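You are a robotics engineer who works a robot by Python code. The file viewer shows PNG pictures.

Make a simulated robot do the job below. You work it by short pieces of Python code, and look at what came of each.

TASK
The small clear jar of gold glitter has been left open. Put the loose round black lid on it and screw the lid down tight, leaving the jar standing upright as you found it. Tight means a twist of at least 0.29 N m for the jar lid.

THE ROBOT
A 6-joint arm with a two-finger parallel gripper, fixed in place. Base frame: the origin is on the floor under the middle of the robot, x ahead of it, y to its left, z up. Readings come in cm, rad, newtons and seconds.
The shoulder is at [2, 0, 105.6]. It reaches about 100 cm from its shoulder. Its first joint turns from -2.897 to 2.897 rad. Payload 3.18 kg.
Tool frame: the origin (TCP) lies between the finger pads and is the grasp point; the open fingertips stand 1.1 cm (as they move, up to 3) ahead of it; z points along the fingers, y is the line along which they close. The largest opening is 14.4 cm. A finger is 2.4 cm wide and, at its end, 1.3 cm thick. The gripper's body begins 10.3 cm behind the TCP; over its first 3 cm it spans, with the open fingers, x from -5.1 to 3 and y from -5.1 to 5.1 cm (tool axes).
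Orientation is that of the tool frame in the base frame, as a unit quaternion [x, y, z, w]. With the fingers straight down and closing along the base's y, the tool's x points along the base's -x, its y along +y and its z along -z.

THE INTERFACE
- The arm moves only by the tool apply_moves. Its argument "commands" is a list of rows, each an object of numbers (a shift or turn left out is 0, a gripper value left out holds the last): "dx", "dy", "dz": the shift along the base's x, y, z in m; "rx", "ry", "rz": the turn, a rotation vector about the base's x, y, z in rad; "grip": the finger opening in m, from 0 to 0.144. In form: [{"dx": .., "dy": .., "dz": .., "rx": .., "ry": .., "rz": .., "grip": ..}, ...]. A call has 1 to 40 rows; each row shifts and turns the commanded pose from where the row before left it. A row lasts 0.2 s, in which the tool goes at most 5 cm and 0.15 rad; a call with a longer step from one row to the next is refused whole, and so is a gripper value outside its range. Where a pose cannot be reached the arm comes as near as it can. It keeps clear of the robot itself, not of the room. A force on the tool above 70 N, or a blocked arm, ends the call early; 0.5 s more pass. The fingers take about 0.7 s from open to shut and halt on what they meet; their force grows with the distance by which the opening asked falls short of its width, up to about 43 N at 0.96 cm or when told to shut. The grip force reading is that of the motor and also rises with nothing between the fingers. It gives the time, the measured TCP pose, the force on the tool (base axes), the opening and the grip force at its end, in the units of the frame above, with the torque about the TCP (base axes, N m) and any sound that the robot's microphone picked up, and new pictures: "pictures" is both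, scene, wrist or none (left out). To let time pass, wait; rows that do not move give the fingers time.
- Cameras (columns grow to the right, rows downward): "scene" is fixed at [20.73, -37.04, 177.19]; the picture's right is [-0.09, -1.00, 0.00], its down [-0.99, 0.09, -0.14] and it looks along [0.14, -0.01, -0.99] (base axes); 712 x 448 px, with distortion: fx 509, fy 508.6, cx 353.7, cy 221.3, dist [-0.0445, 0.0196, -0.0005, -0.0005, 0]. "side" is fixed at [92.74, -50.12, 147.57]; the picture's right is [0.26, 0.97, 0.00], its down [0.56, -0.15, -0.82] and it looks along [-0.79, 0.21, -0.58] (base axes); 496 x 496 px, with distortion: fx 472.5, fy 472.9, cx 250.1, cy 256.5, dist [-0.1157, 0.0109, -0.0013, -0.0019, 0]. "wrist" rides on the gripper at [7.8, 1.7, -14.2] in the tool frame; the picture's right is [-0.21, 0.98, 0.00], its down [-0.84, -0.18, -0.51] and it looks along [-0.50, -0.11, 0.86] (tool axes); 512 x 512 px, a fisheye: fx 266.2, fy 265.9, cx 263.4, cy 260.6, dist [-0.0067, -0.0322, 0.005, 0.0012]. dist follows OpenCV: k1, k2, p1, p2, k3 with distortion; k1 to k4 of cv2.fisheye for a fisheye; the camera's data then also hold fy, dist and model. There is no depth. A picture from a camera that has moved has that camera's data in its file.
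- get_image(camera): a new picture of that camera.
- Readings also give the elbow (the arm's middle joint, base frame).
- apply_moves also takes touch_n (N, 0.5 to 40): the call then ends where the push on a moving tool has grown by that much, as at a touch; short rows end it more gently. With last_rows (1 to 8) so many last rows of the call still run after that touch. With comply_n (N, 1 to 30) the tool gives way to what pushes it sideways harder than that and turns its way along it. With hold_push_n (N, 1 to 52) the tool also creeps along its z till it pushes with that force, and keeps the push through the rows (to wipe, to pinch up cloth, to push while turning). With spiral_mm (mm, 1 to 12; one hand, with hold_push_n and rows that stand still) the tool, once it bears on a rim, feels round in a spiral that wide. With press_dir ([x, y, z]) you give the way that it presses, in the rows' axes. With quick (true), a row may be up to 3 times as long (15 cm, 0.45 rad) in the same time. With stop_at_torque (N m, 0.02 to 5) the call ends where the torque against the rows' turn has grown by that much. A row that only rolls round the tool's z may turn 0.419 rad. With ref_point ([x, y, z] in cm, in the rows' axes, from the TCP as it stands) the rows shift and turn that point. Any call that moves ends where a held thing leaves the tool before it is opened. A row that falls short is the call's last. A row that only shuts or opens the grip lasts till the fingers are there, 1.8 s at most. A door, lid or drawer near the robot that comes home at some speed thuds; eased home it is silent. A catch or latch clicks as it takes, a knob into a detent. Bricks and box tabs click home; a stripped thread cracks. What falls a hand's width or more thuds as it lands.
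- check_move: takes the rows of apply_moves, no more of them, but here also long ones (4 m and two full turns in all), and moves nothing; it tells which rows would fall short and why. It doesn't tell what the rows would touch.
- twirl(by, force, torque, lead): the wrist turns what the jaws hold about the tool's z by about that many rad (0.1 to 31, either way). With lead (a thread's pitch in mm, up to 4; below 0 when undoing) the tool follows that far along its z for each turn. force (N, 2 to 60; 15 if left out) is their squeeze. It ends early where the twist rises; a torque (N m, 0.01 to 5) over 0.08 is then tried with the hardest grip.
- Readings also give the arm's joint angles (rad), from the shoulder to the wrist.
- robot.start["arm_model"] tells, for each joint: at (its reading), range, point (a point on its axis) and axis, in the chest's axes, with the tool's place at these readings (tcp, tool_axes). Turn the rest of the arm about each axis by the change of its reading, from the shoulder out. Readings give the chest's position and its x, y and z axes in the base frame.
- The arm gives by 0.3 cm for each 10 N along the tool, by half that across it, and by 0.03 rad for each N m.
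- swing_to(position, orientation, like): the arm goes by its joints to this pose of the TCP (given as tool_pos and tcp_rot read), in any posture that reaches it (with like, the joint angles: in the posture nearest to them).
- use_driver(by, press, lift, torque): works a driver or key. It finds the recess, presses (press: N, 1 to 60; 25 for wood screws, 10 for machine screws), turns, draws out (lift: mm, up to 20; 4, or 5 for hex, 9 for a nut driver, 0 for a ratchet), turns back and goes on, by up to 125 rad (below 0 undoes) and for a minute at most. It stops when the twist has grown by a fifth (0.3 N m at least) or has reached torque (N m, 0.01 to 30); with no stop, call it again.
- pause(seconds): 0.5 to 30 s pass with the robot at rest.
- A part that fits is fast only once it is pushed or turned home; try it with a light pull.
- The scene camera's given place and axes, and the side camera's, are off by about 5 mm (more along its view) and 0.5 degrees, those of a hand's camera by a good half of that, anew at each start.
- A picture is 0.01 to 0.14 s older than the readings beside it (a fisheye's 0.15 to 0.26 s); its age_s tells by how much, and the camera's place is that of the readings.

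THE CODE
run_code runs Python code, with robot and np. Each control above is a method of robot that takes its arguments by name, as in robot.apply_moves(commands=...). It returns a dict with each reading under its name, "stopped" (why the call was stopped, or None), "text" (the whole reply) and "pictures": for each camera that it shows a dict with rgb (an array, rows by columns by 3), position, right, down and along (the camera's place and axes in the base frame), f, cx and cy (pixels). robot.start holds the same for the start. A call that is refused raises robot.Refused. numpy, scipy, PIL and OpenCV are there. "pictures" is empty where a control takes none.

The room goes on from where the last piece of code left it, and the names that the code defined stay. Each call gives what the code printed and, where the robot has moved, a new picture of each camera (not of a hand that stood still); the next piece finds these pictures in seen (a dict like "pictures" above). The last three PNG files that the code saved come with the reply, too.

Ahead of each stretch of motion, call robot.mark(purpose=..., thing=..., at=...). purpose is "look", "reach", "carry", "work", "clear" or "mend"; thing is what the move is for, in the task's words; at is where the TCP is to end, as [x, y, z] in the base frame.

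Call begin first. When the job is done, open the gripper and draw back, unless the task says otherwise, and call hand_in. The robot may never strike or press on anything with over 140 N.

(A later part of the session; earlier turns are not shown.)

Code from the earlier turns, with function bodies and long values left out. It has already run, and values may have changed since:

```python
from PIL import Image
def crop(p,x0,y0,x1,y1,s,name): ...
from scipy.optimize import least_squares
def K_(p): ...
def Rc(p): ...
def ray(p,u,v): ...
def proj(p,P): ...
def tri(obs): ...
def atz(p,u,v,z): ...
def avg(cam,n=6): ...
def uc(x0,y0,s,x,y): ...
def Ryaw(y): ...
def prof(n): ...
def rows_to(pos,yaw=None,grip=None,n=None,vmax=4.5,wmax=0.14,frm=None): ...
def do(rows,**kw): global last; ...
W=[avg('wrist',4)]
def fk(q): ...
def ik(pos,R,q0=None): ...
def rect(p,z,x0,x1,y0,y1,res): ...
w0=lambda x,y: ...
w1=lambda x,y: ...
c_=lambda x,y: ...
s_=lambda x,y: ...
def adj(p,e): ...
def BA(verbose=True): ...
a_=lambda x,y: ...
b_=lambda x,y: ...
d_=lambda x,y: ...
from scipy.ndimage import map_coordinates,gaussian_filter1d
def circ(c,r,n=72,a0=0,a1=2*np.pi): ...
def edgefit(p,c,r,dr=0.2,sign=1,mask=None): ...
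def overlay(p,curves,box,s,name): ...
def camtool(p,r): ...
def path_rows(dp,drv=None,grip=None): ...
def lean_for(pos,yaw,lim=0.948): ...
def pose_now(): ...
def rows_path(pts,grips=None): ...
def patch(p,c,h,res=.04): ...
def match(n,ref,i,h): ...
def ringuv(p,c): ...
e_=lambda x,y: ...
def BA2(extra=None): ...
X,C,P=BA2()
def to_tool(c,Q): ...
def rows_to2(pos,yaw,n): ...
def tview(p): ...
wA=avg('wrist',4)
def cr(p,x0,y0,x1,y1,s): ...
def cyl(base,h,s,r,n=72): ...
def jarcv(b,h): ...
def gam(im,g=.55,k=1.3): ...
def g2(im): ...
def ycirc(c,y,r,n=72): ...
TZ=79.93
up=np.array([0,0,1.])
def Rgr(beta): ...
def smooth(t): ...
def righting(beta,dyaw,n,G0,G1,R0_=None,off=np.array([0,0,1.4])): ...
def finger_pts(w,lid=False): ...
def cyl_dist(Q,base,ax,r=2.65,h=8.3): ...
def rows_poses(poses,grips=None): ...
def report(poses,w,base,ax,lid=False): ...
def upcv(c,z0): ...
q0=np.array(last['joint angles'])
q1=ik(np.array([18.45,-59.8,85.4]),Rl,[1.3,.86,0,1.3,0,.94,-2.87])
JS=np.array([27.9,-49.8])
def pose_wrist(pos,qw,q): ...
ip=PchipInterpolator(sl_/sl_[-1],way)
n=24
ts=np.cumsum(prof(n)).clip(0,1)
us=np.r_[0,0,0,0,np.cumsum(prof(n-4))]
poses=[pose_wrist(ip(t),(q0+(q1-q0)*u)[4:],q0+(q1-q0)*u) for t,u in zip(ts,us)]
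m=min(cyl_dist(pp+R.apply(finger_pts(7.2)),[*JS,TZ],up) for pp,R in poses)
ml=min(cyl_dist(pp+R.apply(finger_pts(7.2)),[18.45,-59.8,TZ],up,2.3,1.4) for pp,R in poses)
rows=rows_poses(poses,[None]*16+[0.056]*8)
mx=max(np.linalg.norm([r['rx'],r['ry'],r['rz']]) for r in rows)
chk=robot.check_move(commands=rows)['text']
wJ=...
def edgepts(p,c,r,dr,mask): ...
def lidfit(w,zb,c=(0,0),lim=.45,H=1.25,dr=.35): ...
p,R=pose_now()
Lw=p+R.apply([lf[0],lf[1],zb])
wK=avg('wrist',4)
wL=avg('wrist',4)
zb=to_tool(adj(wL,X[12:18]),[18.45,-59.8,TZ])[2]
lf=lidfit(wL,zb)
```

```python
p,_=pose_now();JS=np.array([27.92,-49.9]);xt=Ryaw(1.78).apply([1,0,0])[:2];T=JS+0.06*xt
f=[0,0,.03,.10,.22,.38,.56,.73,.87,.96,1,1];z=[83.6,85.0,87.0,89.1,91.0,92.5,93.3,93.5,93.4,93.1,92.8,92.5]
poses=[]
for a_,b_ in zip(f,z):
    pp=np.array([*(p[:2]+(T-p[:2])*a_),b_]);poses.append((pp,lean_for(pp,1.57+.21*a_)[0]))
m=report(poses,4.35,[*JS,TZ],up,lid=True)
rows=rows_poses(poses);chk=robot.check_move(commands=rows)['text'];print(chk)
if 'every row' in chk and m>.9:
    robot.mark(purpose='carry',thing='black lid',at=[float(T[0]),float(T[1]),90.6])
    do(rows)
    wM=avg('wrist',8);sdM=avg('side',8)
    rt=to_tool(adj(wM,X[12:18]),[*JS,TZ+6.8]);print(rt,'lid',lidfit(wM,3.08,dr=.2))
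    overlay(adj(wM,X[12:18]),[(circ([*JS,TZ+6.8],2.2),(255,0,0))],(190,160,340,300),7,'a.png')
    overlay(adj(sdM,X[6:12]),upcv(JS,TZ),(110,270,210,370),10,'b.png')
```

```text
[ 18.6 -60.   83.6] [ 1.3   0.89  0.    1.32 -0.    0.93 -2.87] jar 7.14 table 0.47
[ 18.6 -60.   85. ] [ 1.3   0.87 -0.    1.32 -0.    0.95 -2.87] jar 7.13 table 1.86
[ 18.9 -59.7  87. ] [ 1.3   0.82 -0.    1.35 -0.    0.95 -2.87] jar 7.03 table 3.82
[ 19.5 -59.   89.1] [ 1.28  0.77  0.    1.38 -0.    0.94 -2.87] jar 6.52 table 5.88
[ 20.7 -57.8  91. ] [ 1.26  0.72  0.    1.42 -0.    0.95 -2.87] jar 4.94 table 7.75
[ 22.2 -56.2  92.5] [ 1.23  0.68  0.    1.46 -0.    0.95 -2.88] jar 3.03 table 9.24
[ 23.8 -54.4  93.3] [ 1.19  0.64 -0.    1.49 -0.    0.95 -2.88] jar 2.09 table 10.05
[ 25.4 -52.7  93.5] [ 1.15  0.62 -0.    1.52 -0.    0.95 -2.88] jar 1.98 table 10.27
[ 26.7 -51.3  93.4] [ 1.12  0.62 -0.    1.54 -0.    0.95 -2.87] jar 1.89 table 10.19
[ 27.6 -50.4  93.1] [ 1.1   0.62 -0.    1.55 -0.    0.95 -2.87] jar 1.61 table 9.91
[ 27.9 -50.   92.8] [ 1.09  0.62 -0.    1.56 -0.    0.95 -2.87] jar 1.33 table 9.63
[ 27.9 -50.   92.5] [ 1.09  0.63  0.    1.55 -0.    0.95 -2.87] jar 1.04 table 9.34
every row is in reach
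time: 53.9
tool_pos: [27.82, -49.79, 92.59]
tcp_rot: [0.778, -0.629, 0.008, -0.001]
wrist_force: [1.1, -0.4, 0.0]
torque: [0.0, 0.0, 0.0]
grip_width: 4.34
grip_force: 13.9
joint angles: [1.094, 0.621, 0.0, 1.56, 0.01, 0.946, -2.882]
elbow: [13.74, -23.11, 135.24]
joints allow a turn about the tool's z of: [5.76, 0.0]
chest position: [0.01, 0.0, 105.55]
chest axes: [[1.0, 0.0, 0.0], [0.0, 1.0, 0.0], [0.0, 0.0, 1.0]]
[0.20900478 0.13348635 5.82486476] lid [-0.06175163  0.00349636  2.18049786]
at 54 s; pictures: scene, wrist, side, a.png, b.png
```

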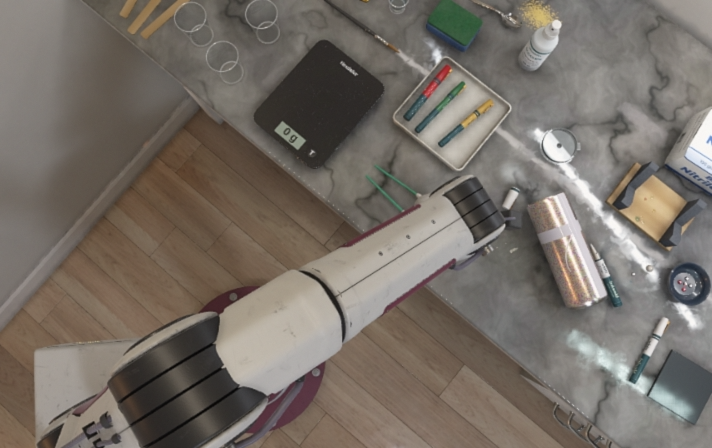

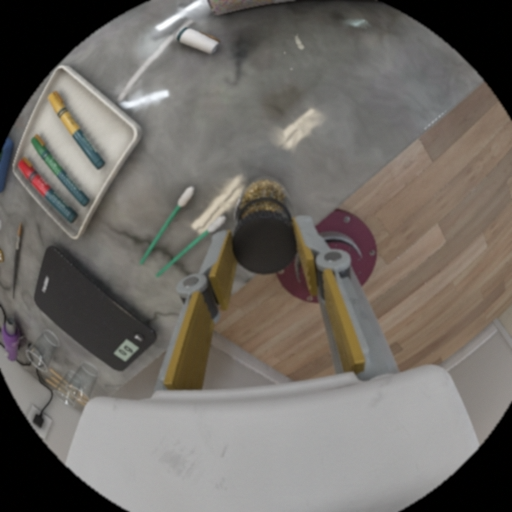

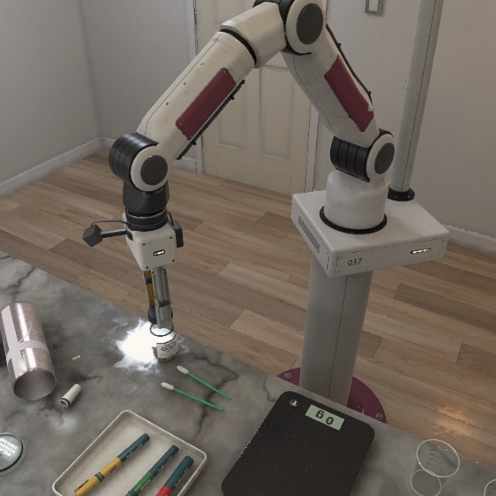

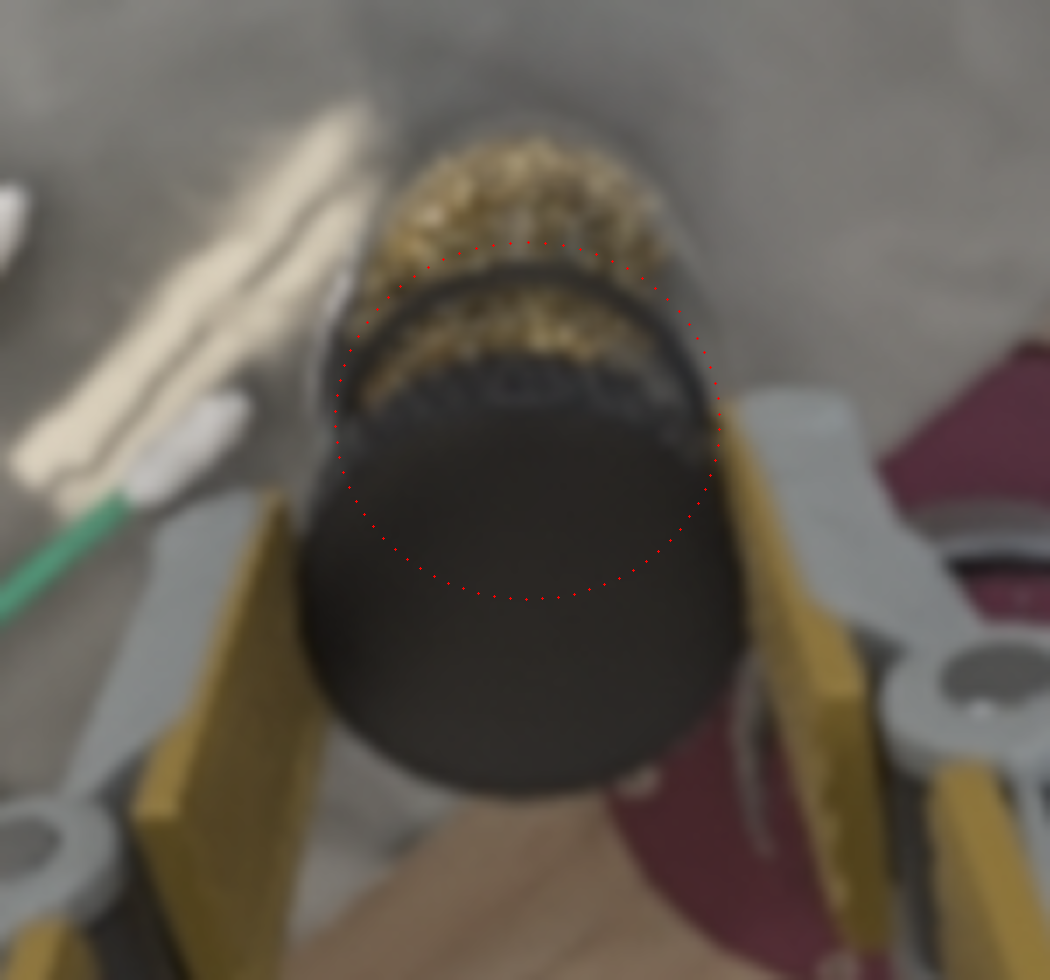

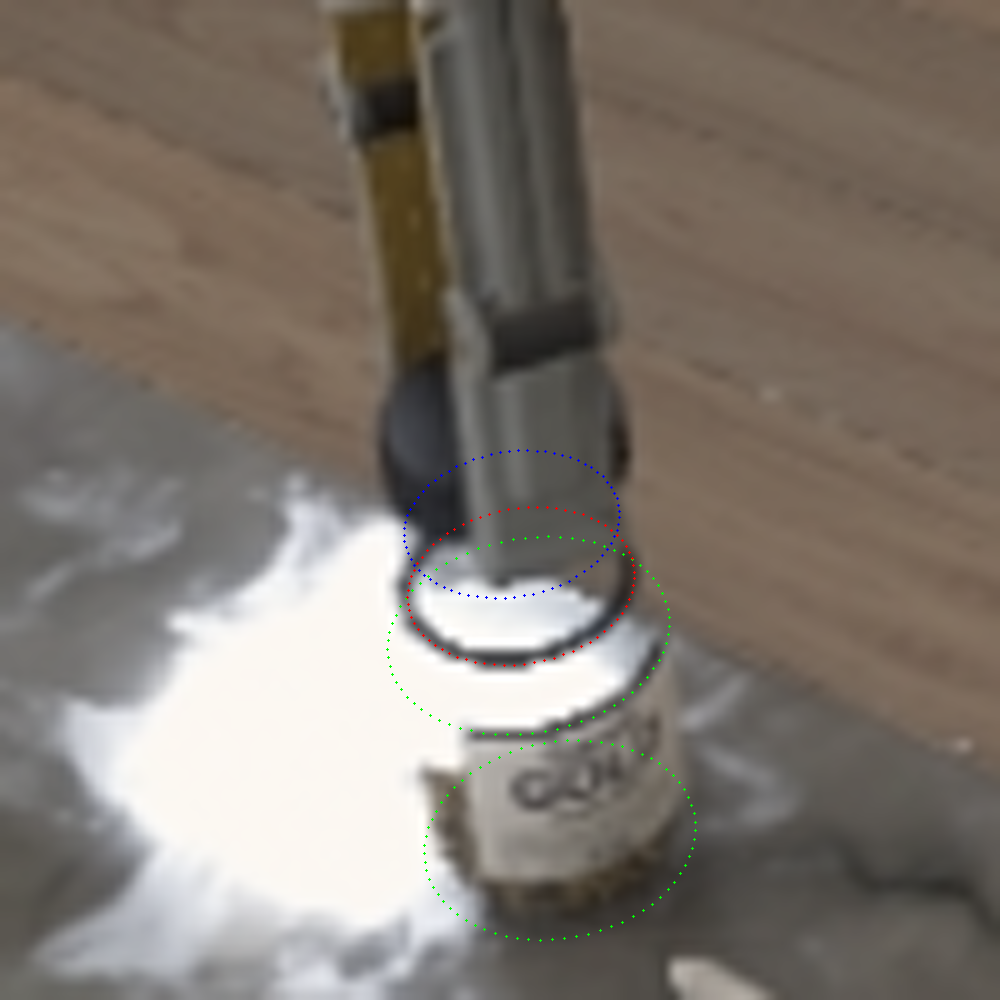

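```python
def ringfit(w,z,c=(0,.1)):
    pts=edgepts(tview(w),[*c,z],2.2,.2,lambda t:np.cos(t-.2)>.25)
    s=least_squares(lambda x:np.hypot(*(pts[:,:2]-x[:2]).T)-2.2,[*c],loss='cauchy',f_scale=.02);return s.x,np.median(abs(s.fun)),len(pts)
for z in(5.6,5.7,5.82):print(z,ringfit(wM,z))
p,R=pose_now();print(p,(R*Ryaw(1.78).inv()).as_rotvec(),R.inv().apply([0,0,-1]))
# refine this view on table landmarks
def refine(w,ref=2):
    W.append(w);i=len(W)-1;obs={}
    for n,h in dict(s1=.36,s2=.36,chip=1.0,Bhead=1.2,Atail=.6,Btail=.6,yelb=.8,yel=.8,red=.8).items():
        uv=match(n,ref,i,h)
        if uv is not None:obs[n]=uv
    W.pop();Q=np.array([P[n] for n in obs]);U=np.array(list(obs.values()))
    s=least_squares(lambda e:np.r_[e/np.array([.1]*3+[.003]*3),((proj(adj(w,X[12:18]+e),Q)-U)/.3).ravel()],np.zeros(6),loss='soft_l1')
    print(list(obs),s.x.round(3),s.cost);return adj(w,X[12:18]+s.x)
wm=refine(wM);print(to_tool(wm,[*JS,86.75]),to_tool(wm,[*JS,85.75]))
```

```text
5.6 (array([0.04640554, 0.05713318]), np.float64(0.027624764530544077), 50)
5.7 (array([0.01710551, 0.05541201]), np.float64(0.02481755079677428), 50)
5.82 (array([-0.01574391,  0.04931347]), np.float64(0.017795440304739563), 50)
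[ 27.92608981 -49.79668877  92.57912984] [-0.0089067  -0.01381628  0.0019751 ] [-0.01159287  0.01165332  0.99986489]
['s1', 's2', 'chip', 'Bhead', 'Atail', 'Btail', 'yelb', 'yel', 'red'] [-0.047 -0.004 -0.177 -0.007 -0.001  0.004] 4.965879046093727
[-0.0330522   0.11924602  5.896688  ] [-0.05191504  0.13100934  6.89644447]
at 54 s; pictures: none, as the robot has not moved
```

```python
p,R=pose_now();M=p+R.apply([0,.035,4.3]);T=M-Ryaw(1.78).apply([-.06,0,3.08]);print(M,T)
do(rows_to2(T+[0,0,.35],1.78,3),touch_n=3)
def status():
    w=avg('wrist',8);p,R=pose_now();z=(to_tool(adj(w,X[12:18]),[*JS,86.73])[2]+p[2]-86.73)/2
    print(p,'tilt',(R*Ryaw(1.78).inv()).as_rotvec().round(4),'z',z,'ring',ringfit(w,z,(0,0)),'lid',edgefit(tview(w),[-.06,0,1.83],2.2,dr=.2,mask=lambda t,uv:np.cos(t)<-0.45)[0])
    overlay(tview(w),[(circ([-.06,0,z],2.2),(255,0,0))],(190,160,340,300),7,'a.png')
    overlay(adj(avg('side',6),X[6:12]),upcv(JS,TZ)[2:3],(110,270,210,370),10,'b.png');return w
wN=status()
```

```text
[ 27.9513153  -49.84226541  88.27930293] [ 27.96377616 -49.90095721  91.35930293]
time: 55.2
tool_pos: [27.91, -50.07, 91.68]
tcp_rot: [0.777, -0.629, 0.001, 0.004]
wrist_force: [0.2, 0.0, 0.8]
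torque: [0.0, 0.01, -0.02]
grip_width: 4.34
grip_force: 13.6
joint angles: [1.089, 0.642, 0.0, 1.548, -0.009, 0.948, -2.866]
elbow: [14.35, -23.65, 134.77]
joints allow a turn about the tool's z of: [5.76, 0.0]
chest position: [0.01, 0.0, 105.55]
chest axes: [[1.0, 0.0, 0.0], [0.0, 1.0, 0.0], [0.0, 0.0, 1.0]]
[ 27.93512519 -50.03622749  91.72728851] tilt [-0.007   0.0041  0.0014] z 4.994726231704746 ring (array([-0.0006635 , -0.11578133]), np.float64(0.014331945637712229), 50) lid [-0.04338614  0.00139509  2.19554432]
at 55 s; pictures: scene, wrist, side, a.png, b.png
```

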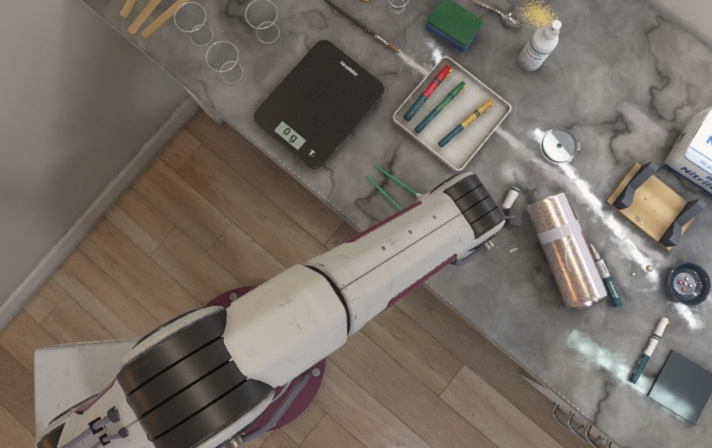

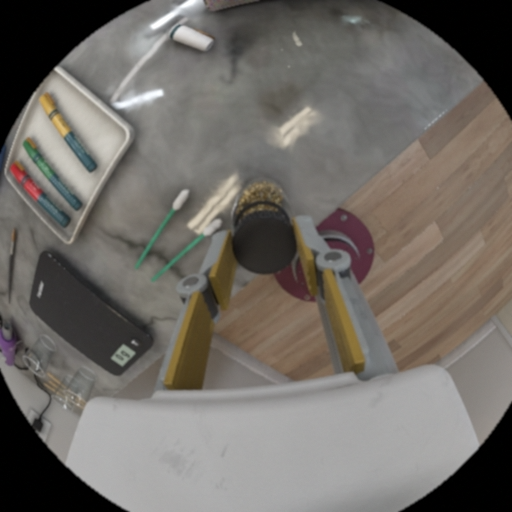

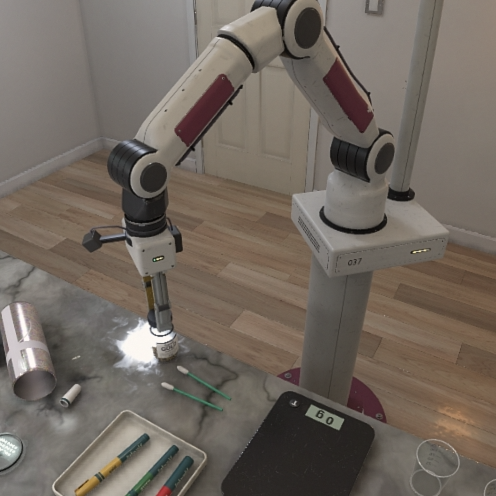

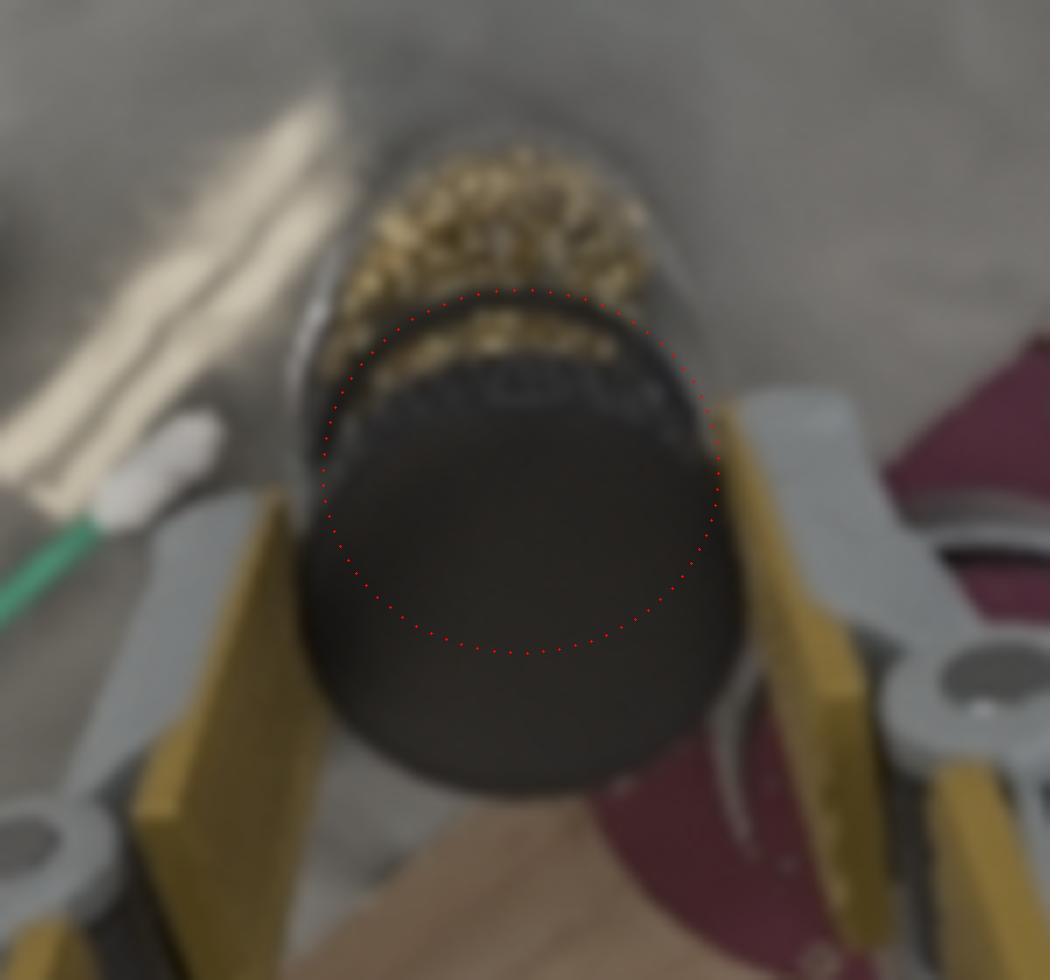

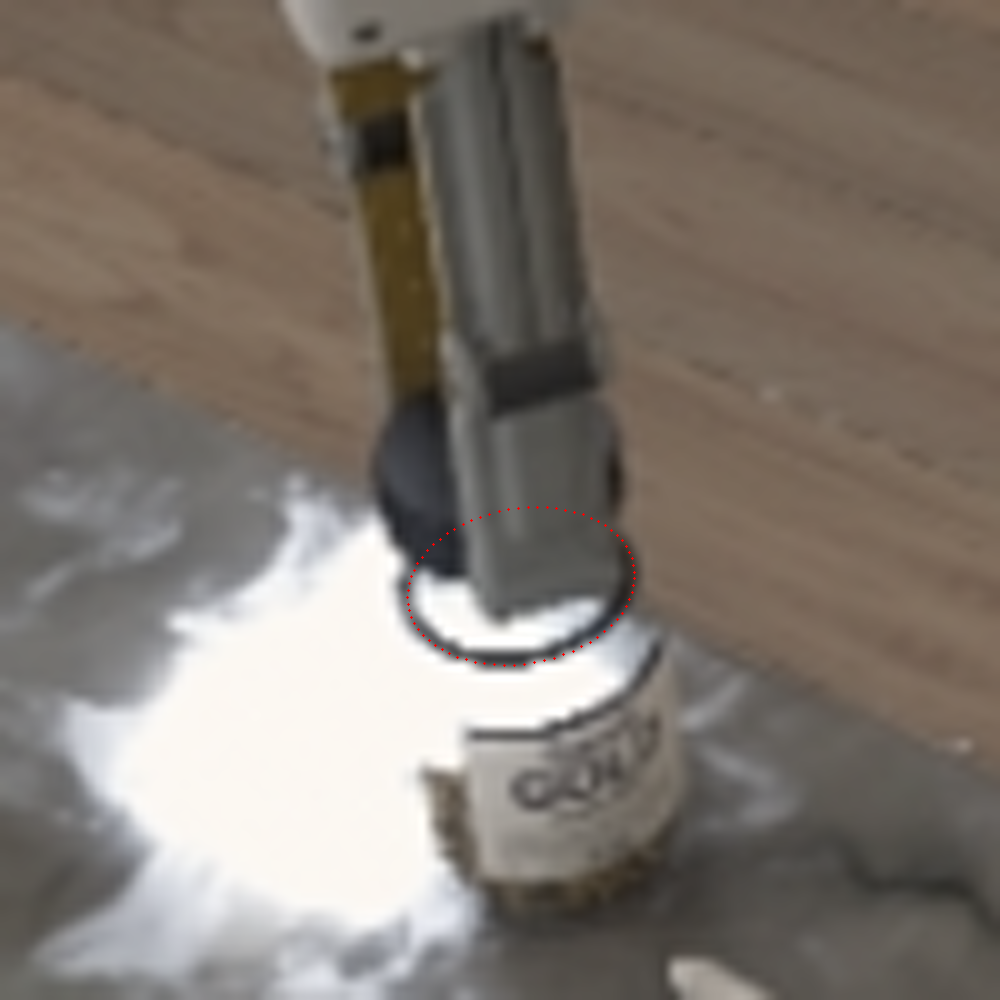

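```python
do(path_rows([[.11,-.02,-.08]]+[[0,0,-.12]]*12),touch_n=3)
wO=status()
```

```text
time: 58.1
tool_pos: [27.99, -50.25, 90.62]
tcp_rot: [0.777, -0.629, 0.001, 0.004]
wrist_force: [-0.3, -0.3, 0.8]
torque: [0.0, -0.01, 0.0]
grip_width: 4.34
grip_force: 14.1
joint angles: [1.089, 0.66, 0.0, 1.553, -0.009, 0.925, -2.864]
elbow: [14.58, -24.08, 134.52]
joints allow a turn about the tool's z of: [5.76, 0.0]
chest position: [0.01, 0.0, 105.55]
chest axes: [[1.0, 0.0, 0.0], [0.0, 1.0, 0.0], [0.0, 0.0, 1.0]]
stopped in row 12: the force on the tool changed by as much as was asked; the commanded pose now lies on the row's line, as far along as the tool got
[ 28.00579784 -50.1756739   90.59997323] tilt [-0.007   0.0041  0.0004] z 3.894709362198334 ring (array([-0.08124514,  0.00125936]), np.float64(0.011091184386013087), 50) lid [-0.05639217  0.00844614  2.18607174]
at 58 s; pictures: scene, wrist, side, a.png, b.png
```

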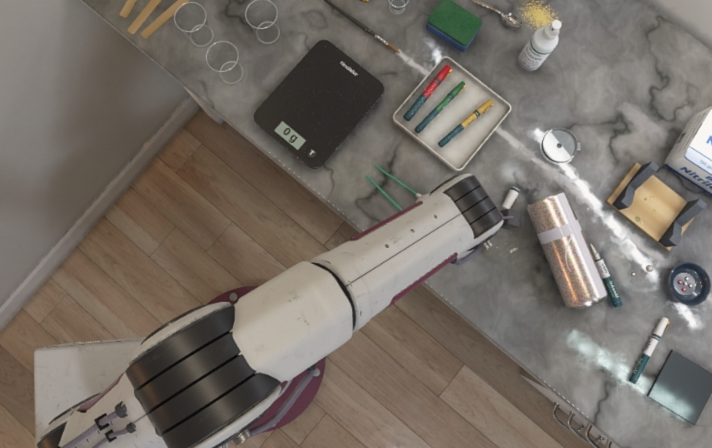

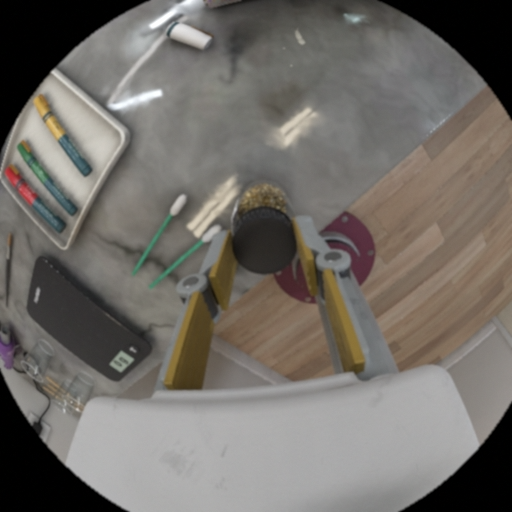

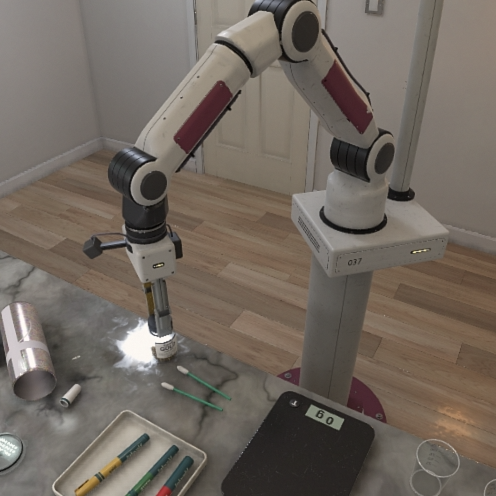

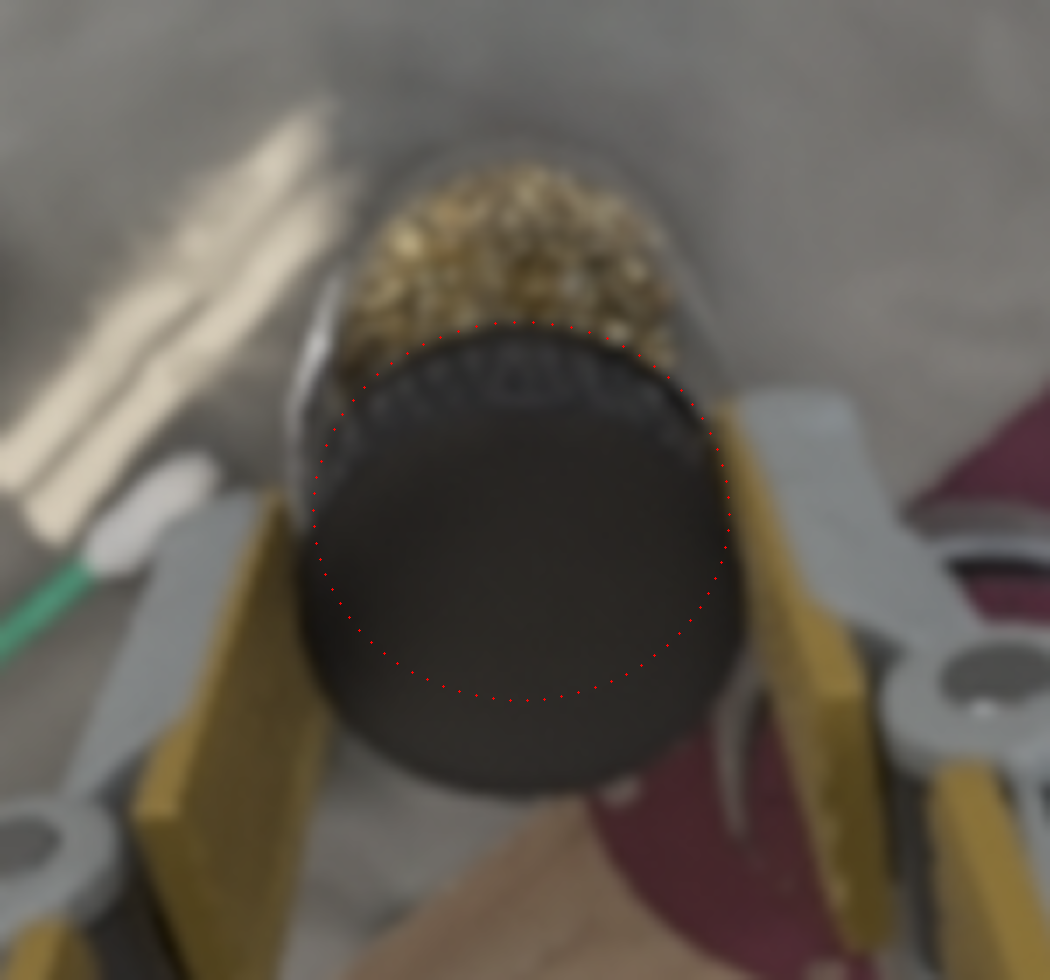

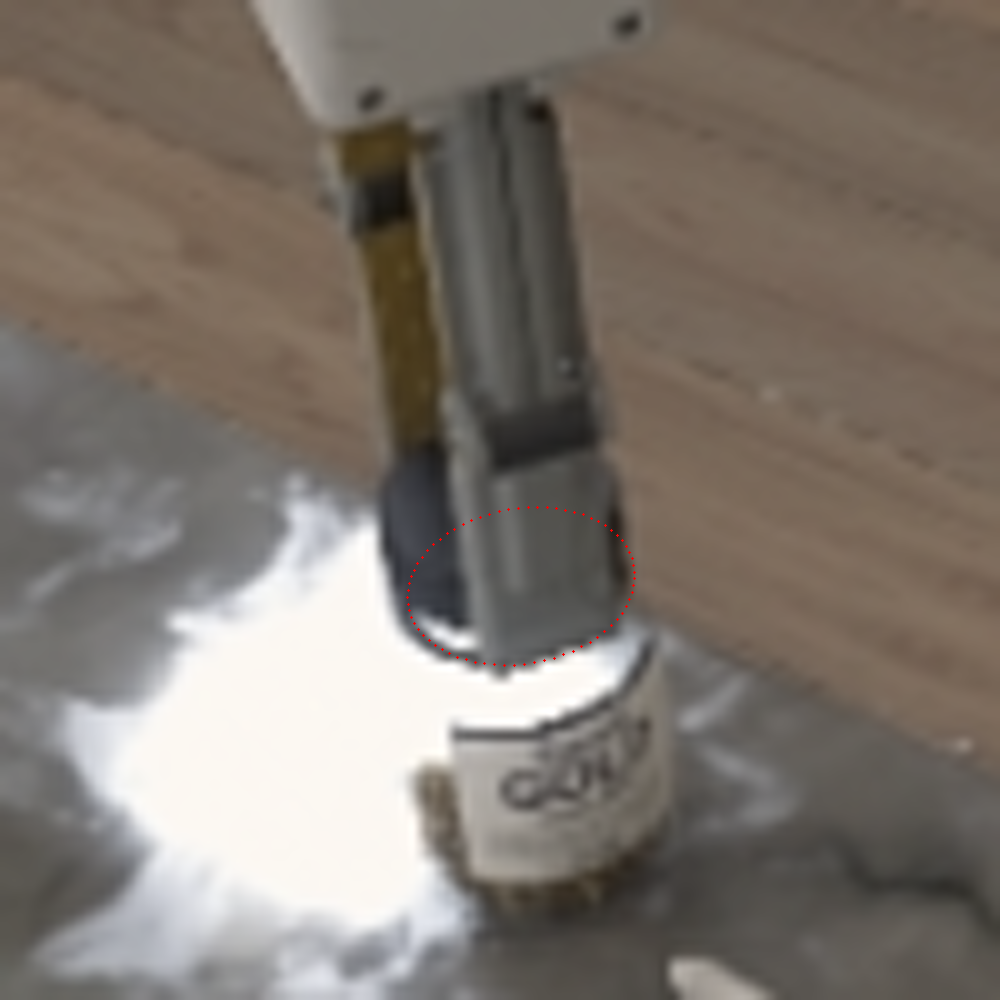

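```python
p,_=pose_now()
robot.mark(purpose='work',thing='black lid',at=[float(p[0]),float(p[1]),90.2])
sdO=avg('side',6)
st=[.08,.16]+[.25]*10+[.16,.08]
do([dict(grip=0.036)]+[dict(rz=-v) for v in st],hold_push_n=9,stop_at_torque=0.12)
print(pose_now()[0])
wP=avg('wrist',6);sdP=avg('side',6)
crop(wP,190,160,340,300,7,'a.png');Image.fromarray(np.hstack([cr(sdO,130,290,200,370,9),cr(sdP,130,290,200,370,9)])).save('b.png')
```

```text
time: 62.4
tool_pos: [28.01, -50.11, 90.48]
tcp_rot: [0.564, 0.826, 0.003, 0.004]
wrist_force: [-0.3, -0.9, 8.6]
torque: [-0.09, 0.12, 0.04]
grip_width: 4.34
grip_force: 24.5
joint angles: [1.096, 0.663, 0.0, 1.555, 0.01, 0.92, 0.098]
elbow: [14.64, -24.18, 134.24]
joints allow a turn about the tool's z of: [2.793, -2.967]
chest position: [0.0, 0.01, 105.55]
chest axes: [[1.0, 0.0, 0.0001], [0.0, 1.0, -0.0001], [-0.0001, 0.0001, 1.0]]
[ 28.01539216 -50.13042515  90.40169337]
at 62 s; pictures: scene, wrist, side, a.png, b.png
```

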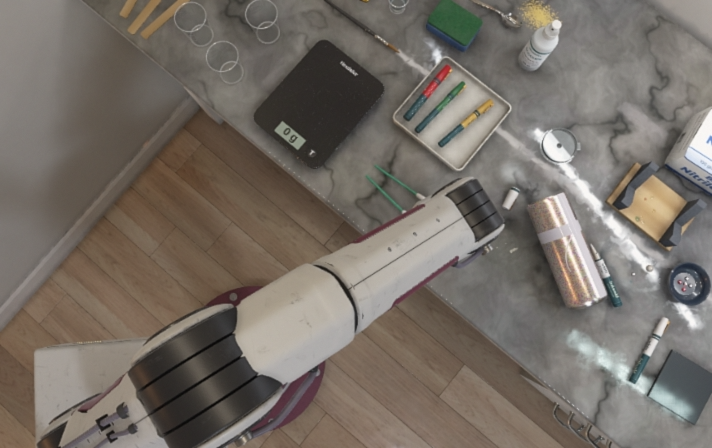

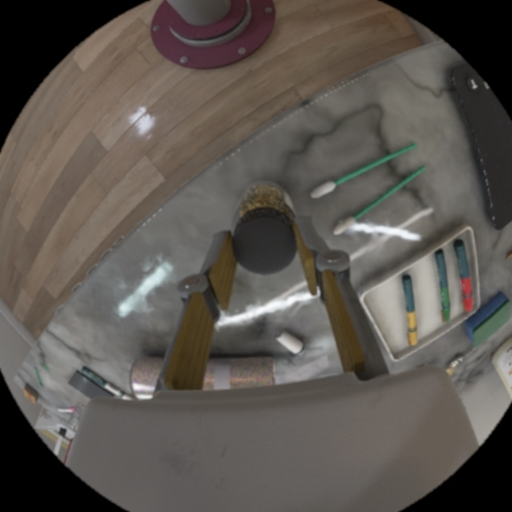

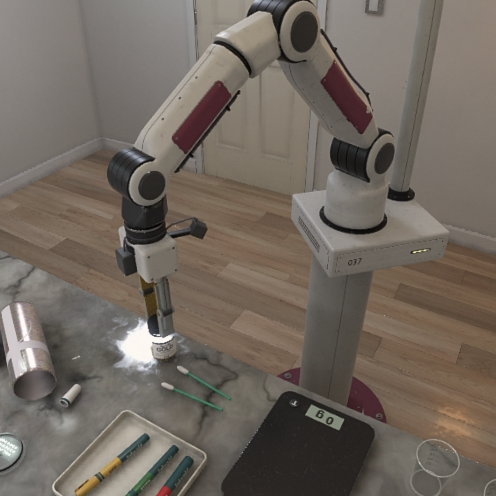

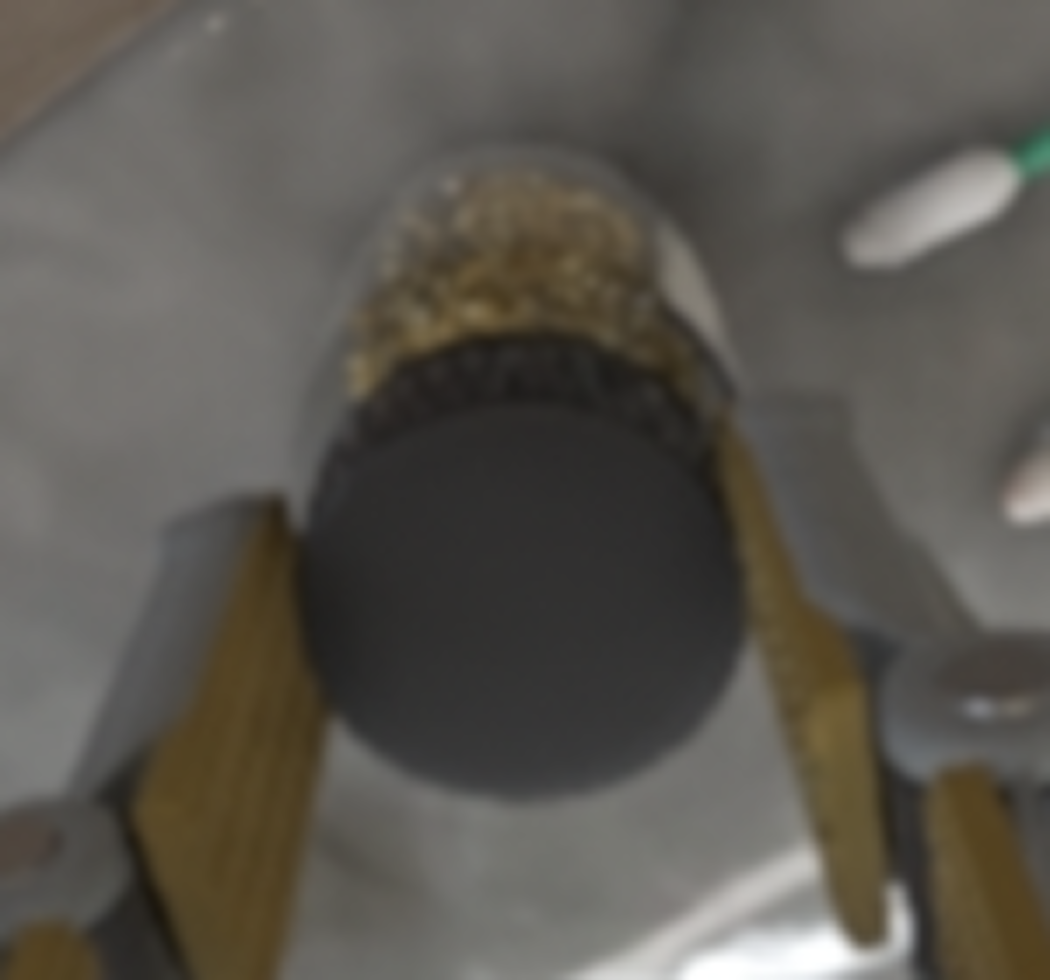

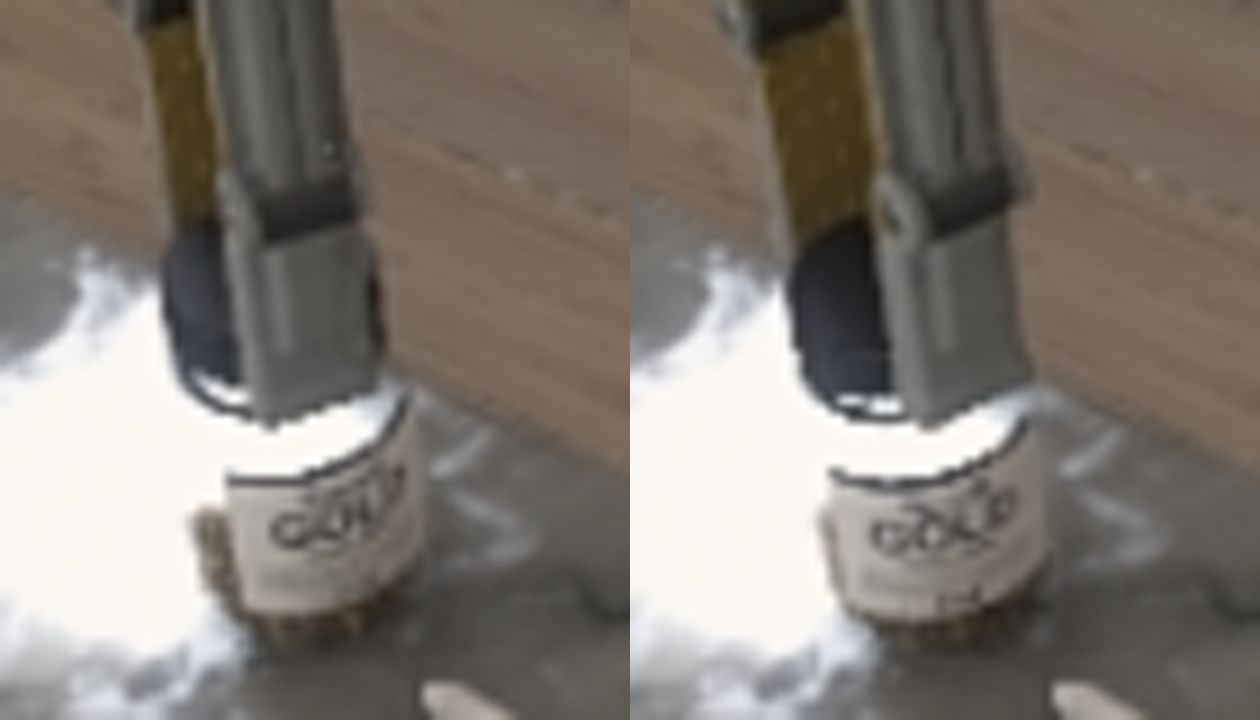

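```python
st=[.06,.14]+[.23]*10+[.14,.07]
do([dict(rz=-v) for v in st],hold_push_n=16,stop_at_torque=0.12)
print(pose_now()[0])
wQ=avg('wrist',6);sdQ=avg('side',6)
crop(wQ,190,160,340,300,7,'a.png');Image.fromarray(np.hstack([cr(sdP,130,290,200,370,9),cr(sdQ,130,290,200,370,9)])).save('b.png')
```

```text
time: 65.9
tool_pos: [28.02, -50.17, 90.34]
tcp_rot: [0.928, -0.372, -0.002, 0.002]
wrist_force: [-0.9, 1.1, 15.3]
torque: [0.15, 0.05, 0.1]
grip_width: 4.34
grip_force: 24.4
joint angles: [1.087, 0.667, 0.0, 1.552, -0.01, 0.923, 2.819]
elbow: [14.72, -24.04, 134.34]
joints allow a turn about the tool's z of: [0.175, -5.76]
chest position: [0.0, 0.02, 105.55]
chest axes: [[1.0, 0.0, 0.0001], [0.0, 1.0, -0.0002], [-0.0001, 0.0002, 1.0]]
[ 28.06638253 -50.11524968  90.2627358 ]
at 66 s; pictures: scene, wrist, side, a.png, b.png
```

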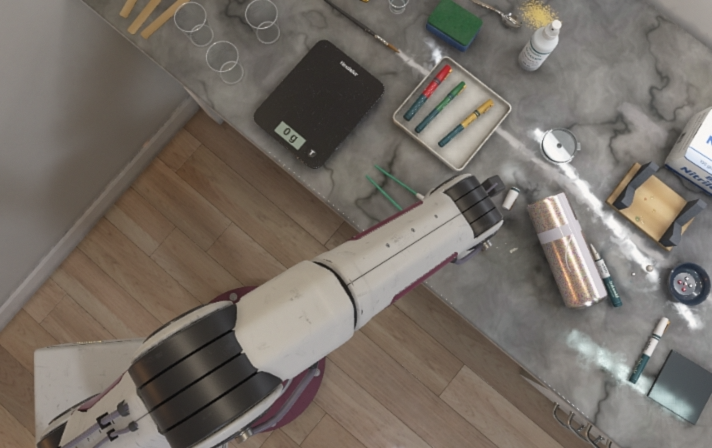

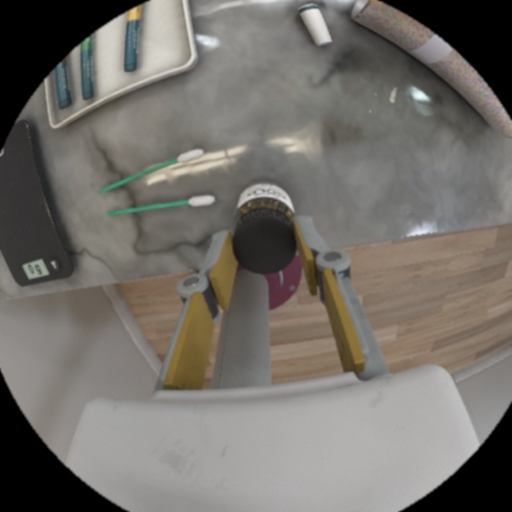

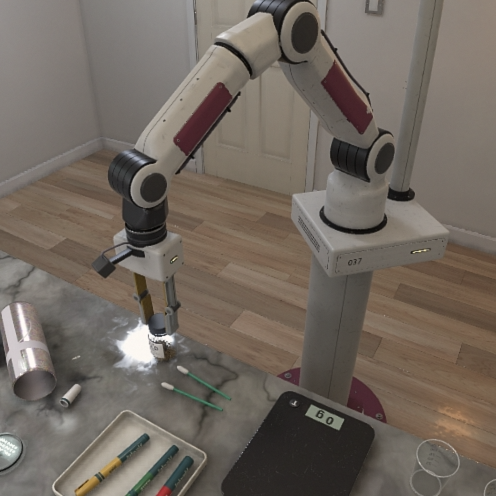

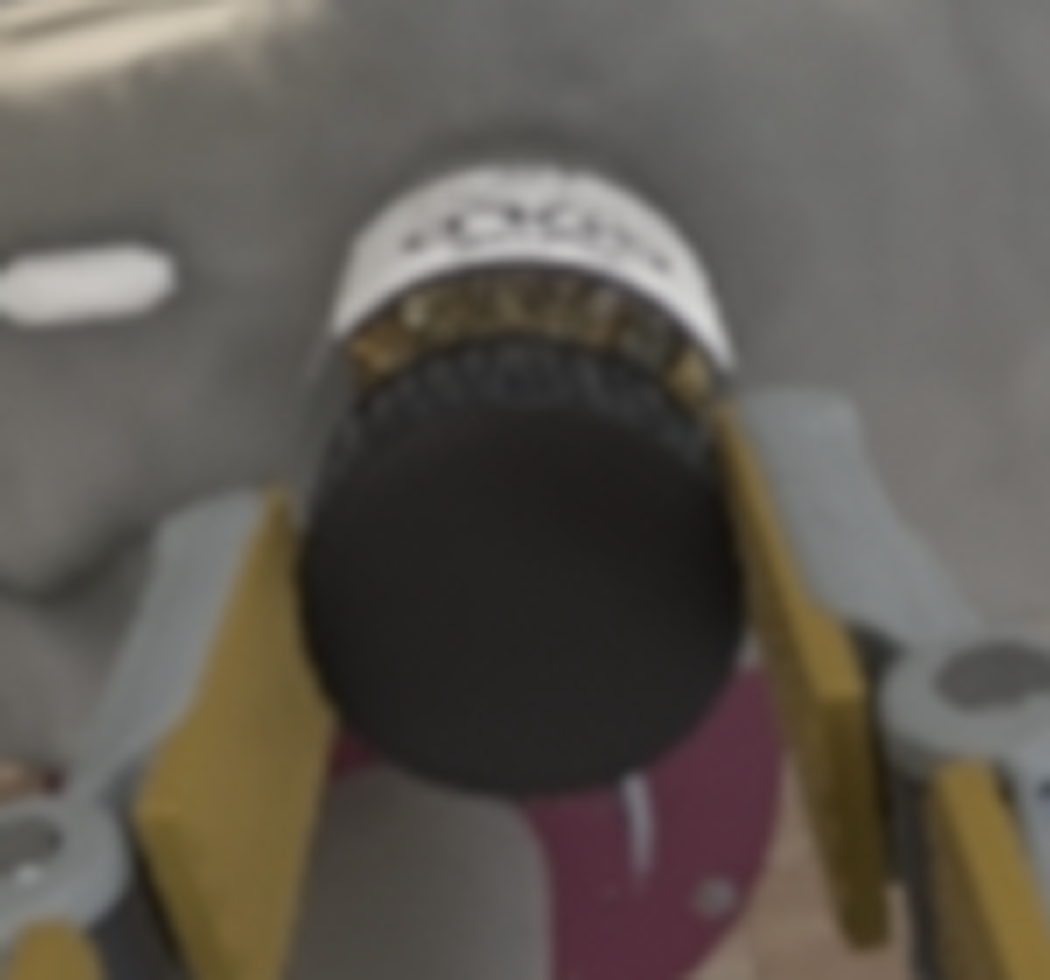

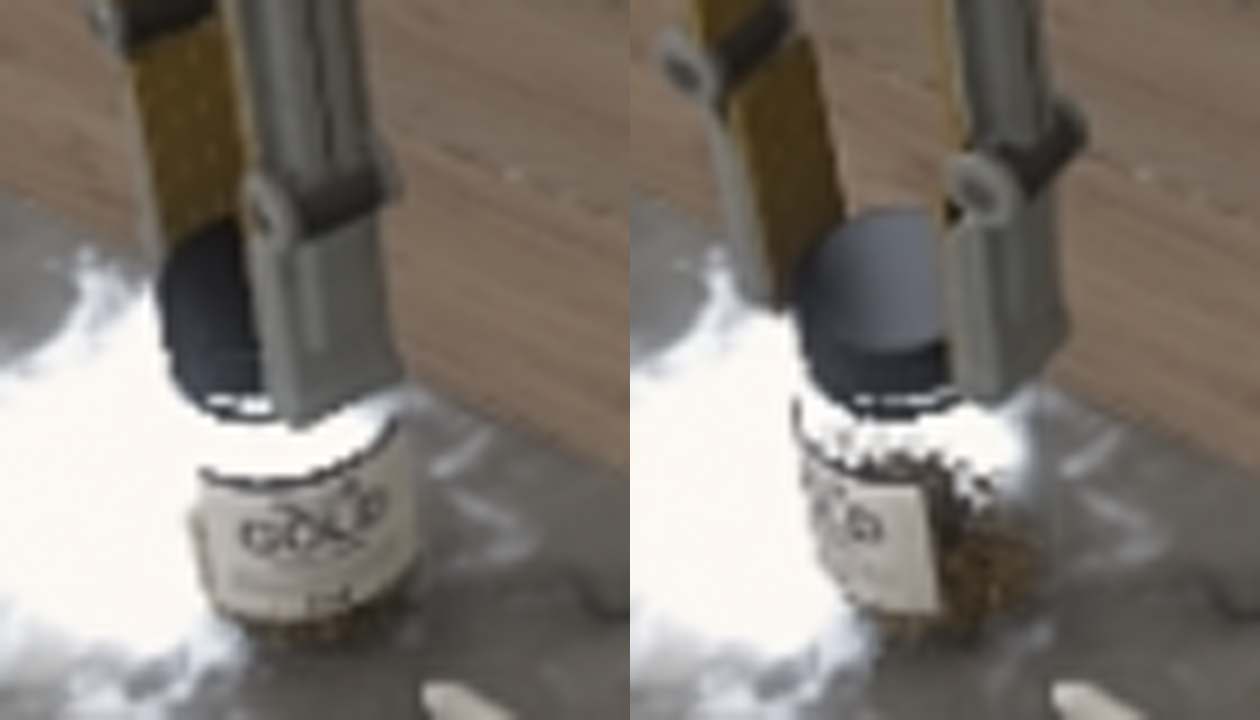

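```python
p,_=pose_now()
robot.mark(purpose='work',thing='black lid',at=[float(p[0]),float(p[1]),90.9])
do(path_rows([[0,0,.3],[0,0,.4],[0,0,.4]])+[{}]*3)
print(pose_now()[0])
wR=avg('wrist',6);sdR=avg('side',6)
Image.fromarray(np.hstack([cr(wQ,205,165,325,285,5),cr(wR,205,165,325,285,5)])).save('a.png');Image.fromarray(np.hstack([cr(sdQ,130,290,200,370,9),cr(sdR,130,290,200,370,9)])).save('b.png')
```

```text
time: 67.2
tool_pos: [27.78, -50.19, 90.71]
tcp_rot: [0.928, -0.373, -0.002, 0.004]
wrist_force: [-0.2, 0.7, -1.1]
mean force: [0.1, 0.2, -0.75]
torque: [0.03, -0.01, 0.01]
grip_width: 4.34
grip_force: 24.6
joint angles: [1.091, 0.66, 0.0, 1.553, -0.009, 0.929, 2.822]
elbow: [14.32, -24.01, 134.23]
joints allow a turn about the tool's z of: [0.175, -5.76]
chest position: [0.01, 0.0, 105.55]
chest axes: [[1.0, 0.0, 0.0], [0.0, 1.0, 0.0], [0.0, 0.0, 1.0]]
[ 27.83471482 -50.12727132  90.62987656]
at 67 s; pictures: scene, wrist, side, a.png, b.png
```

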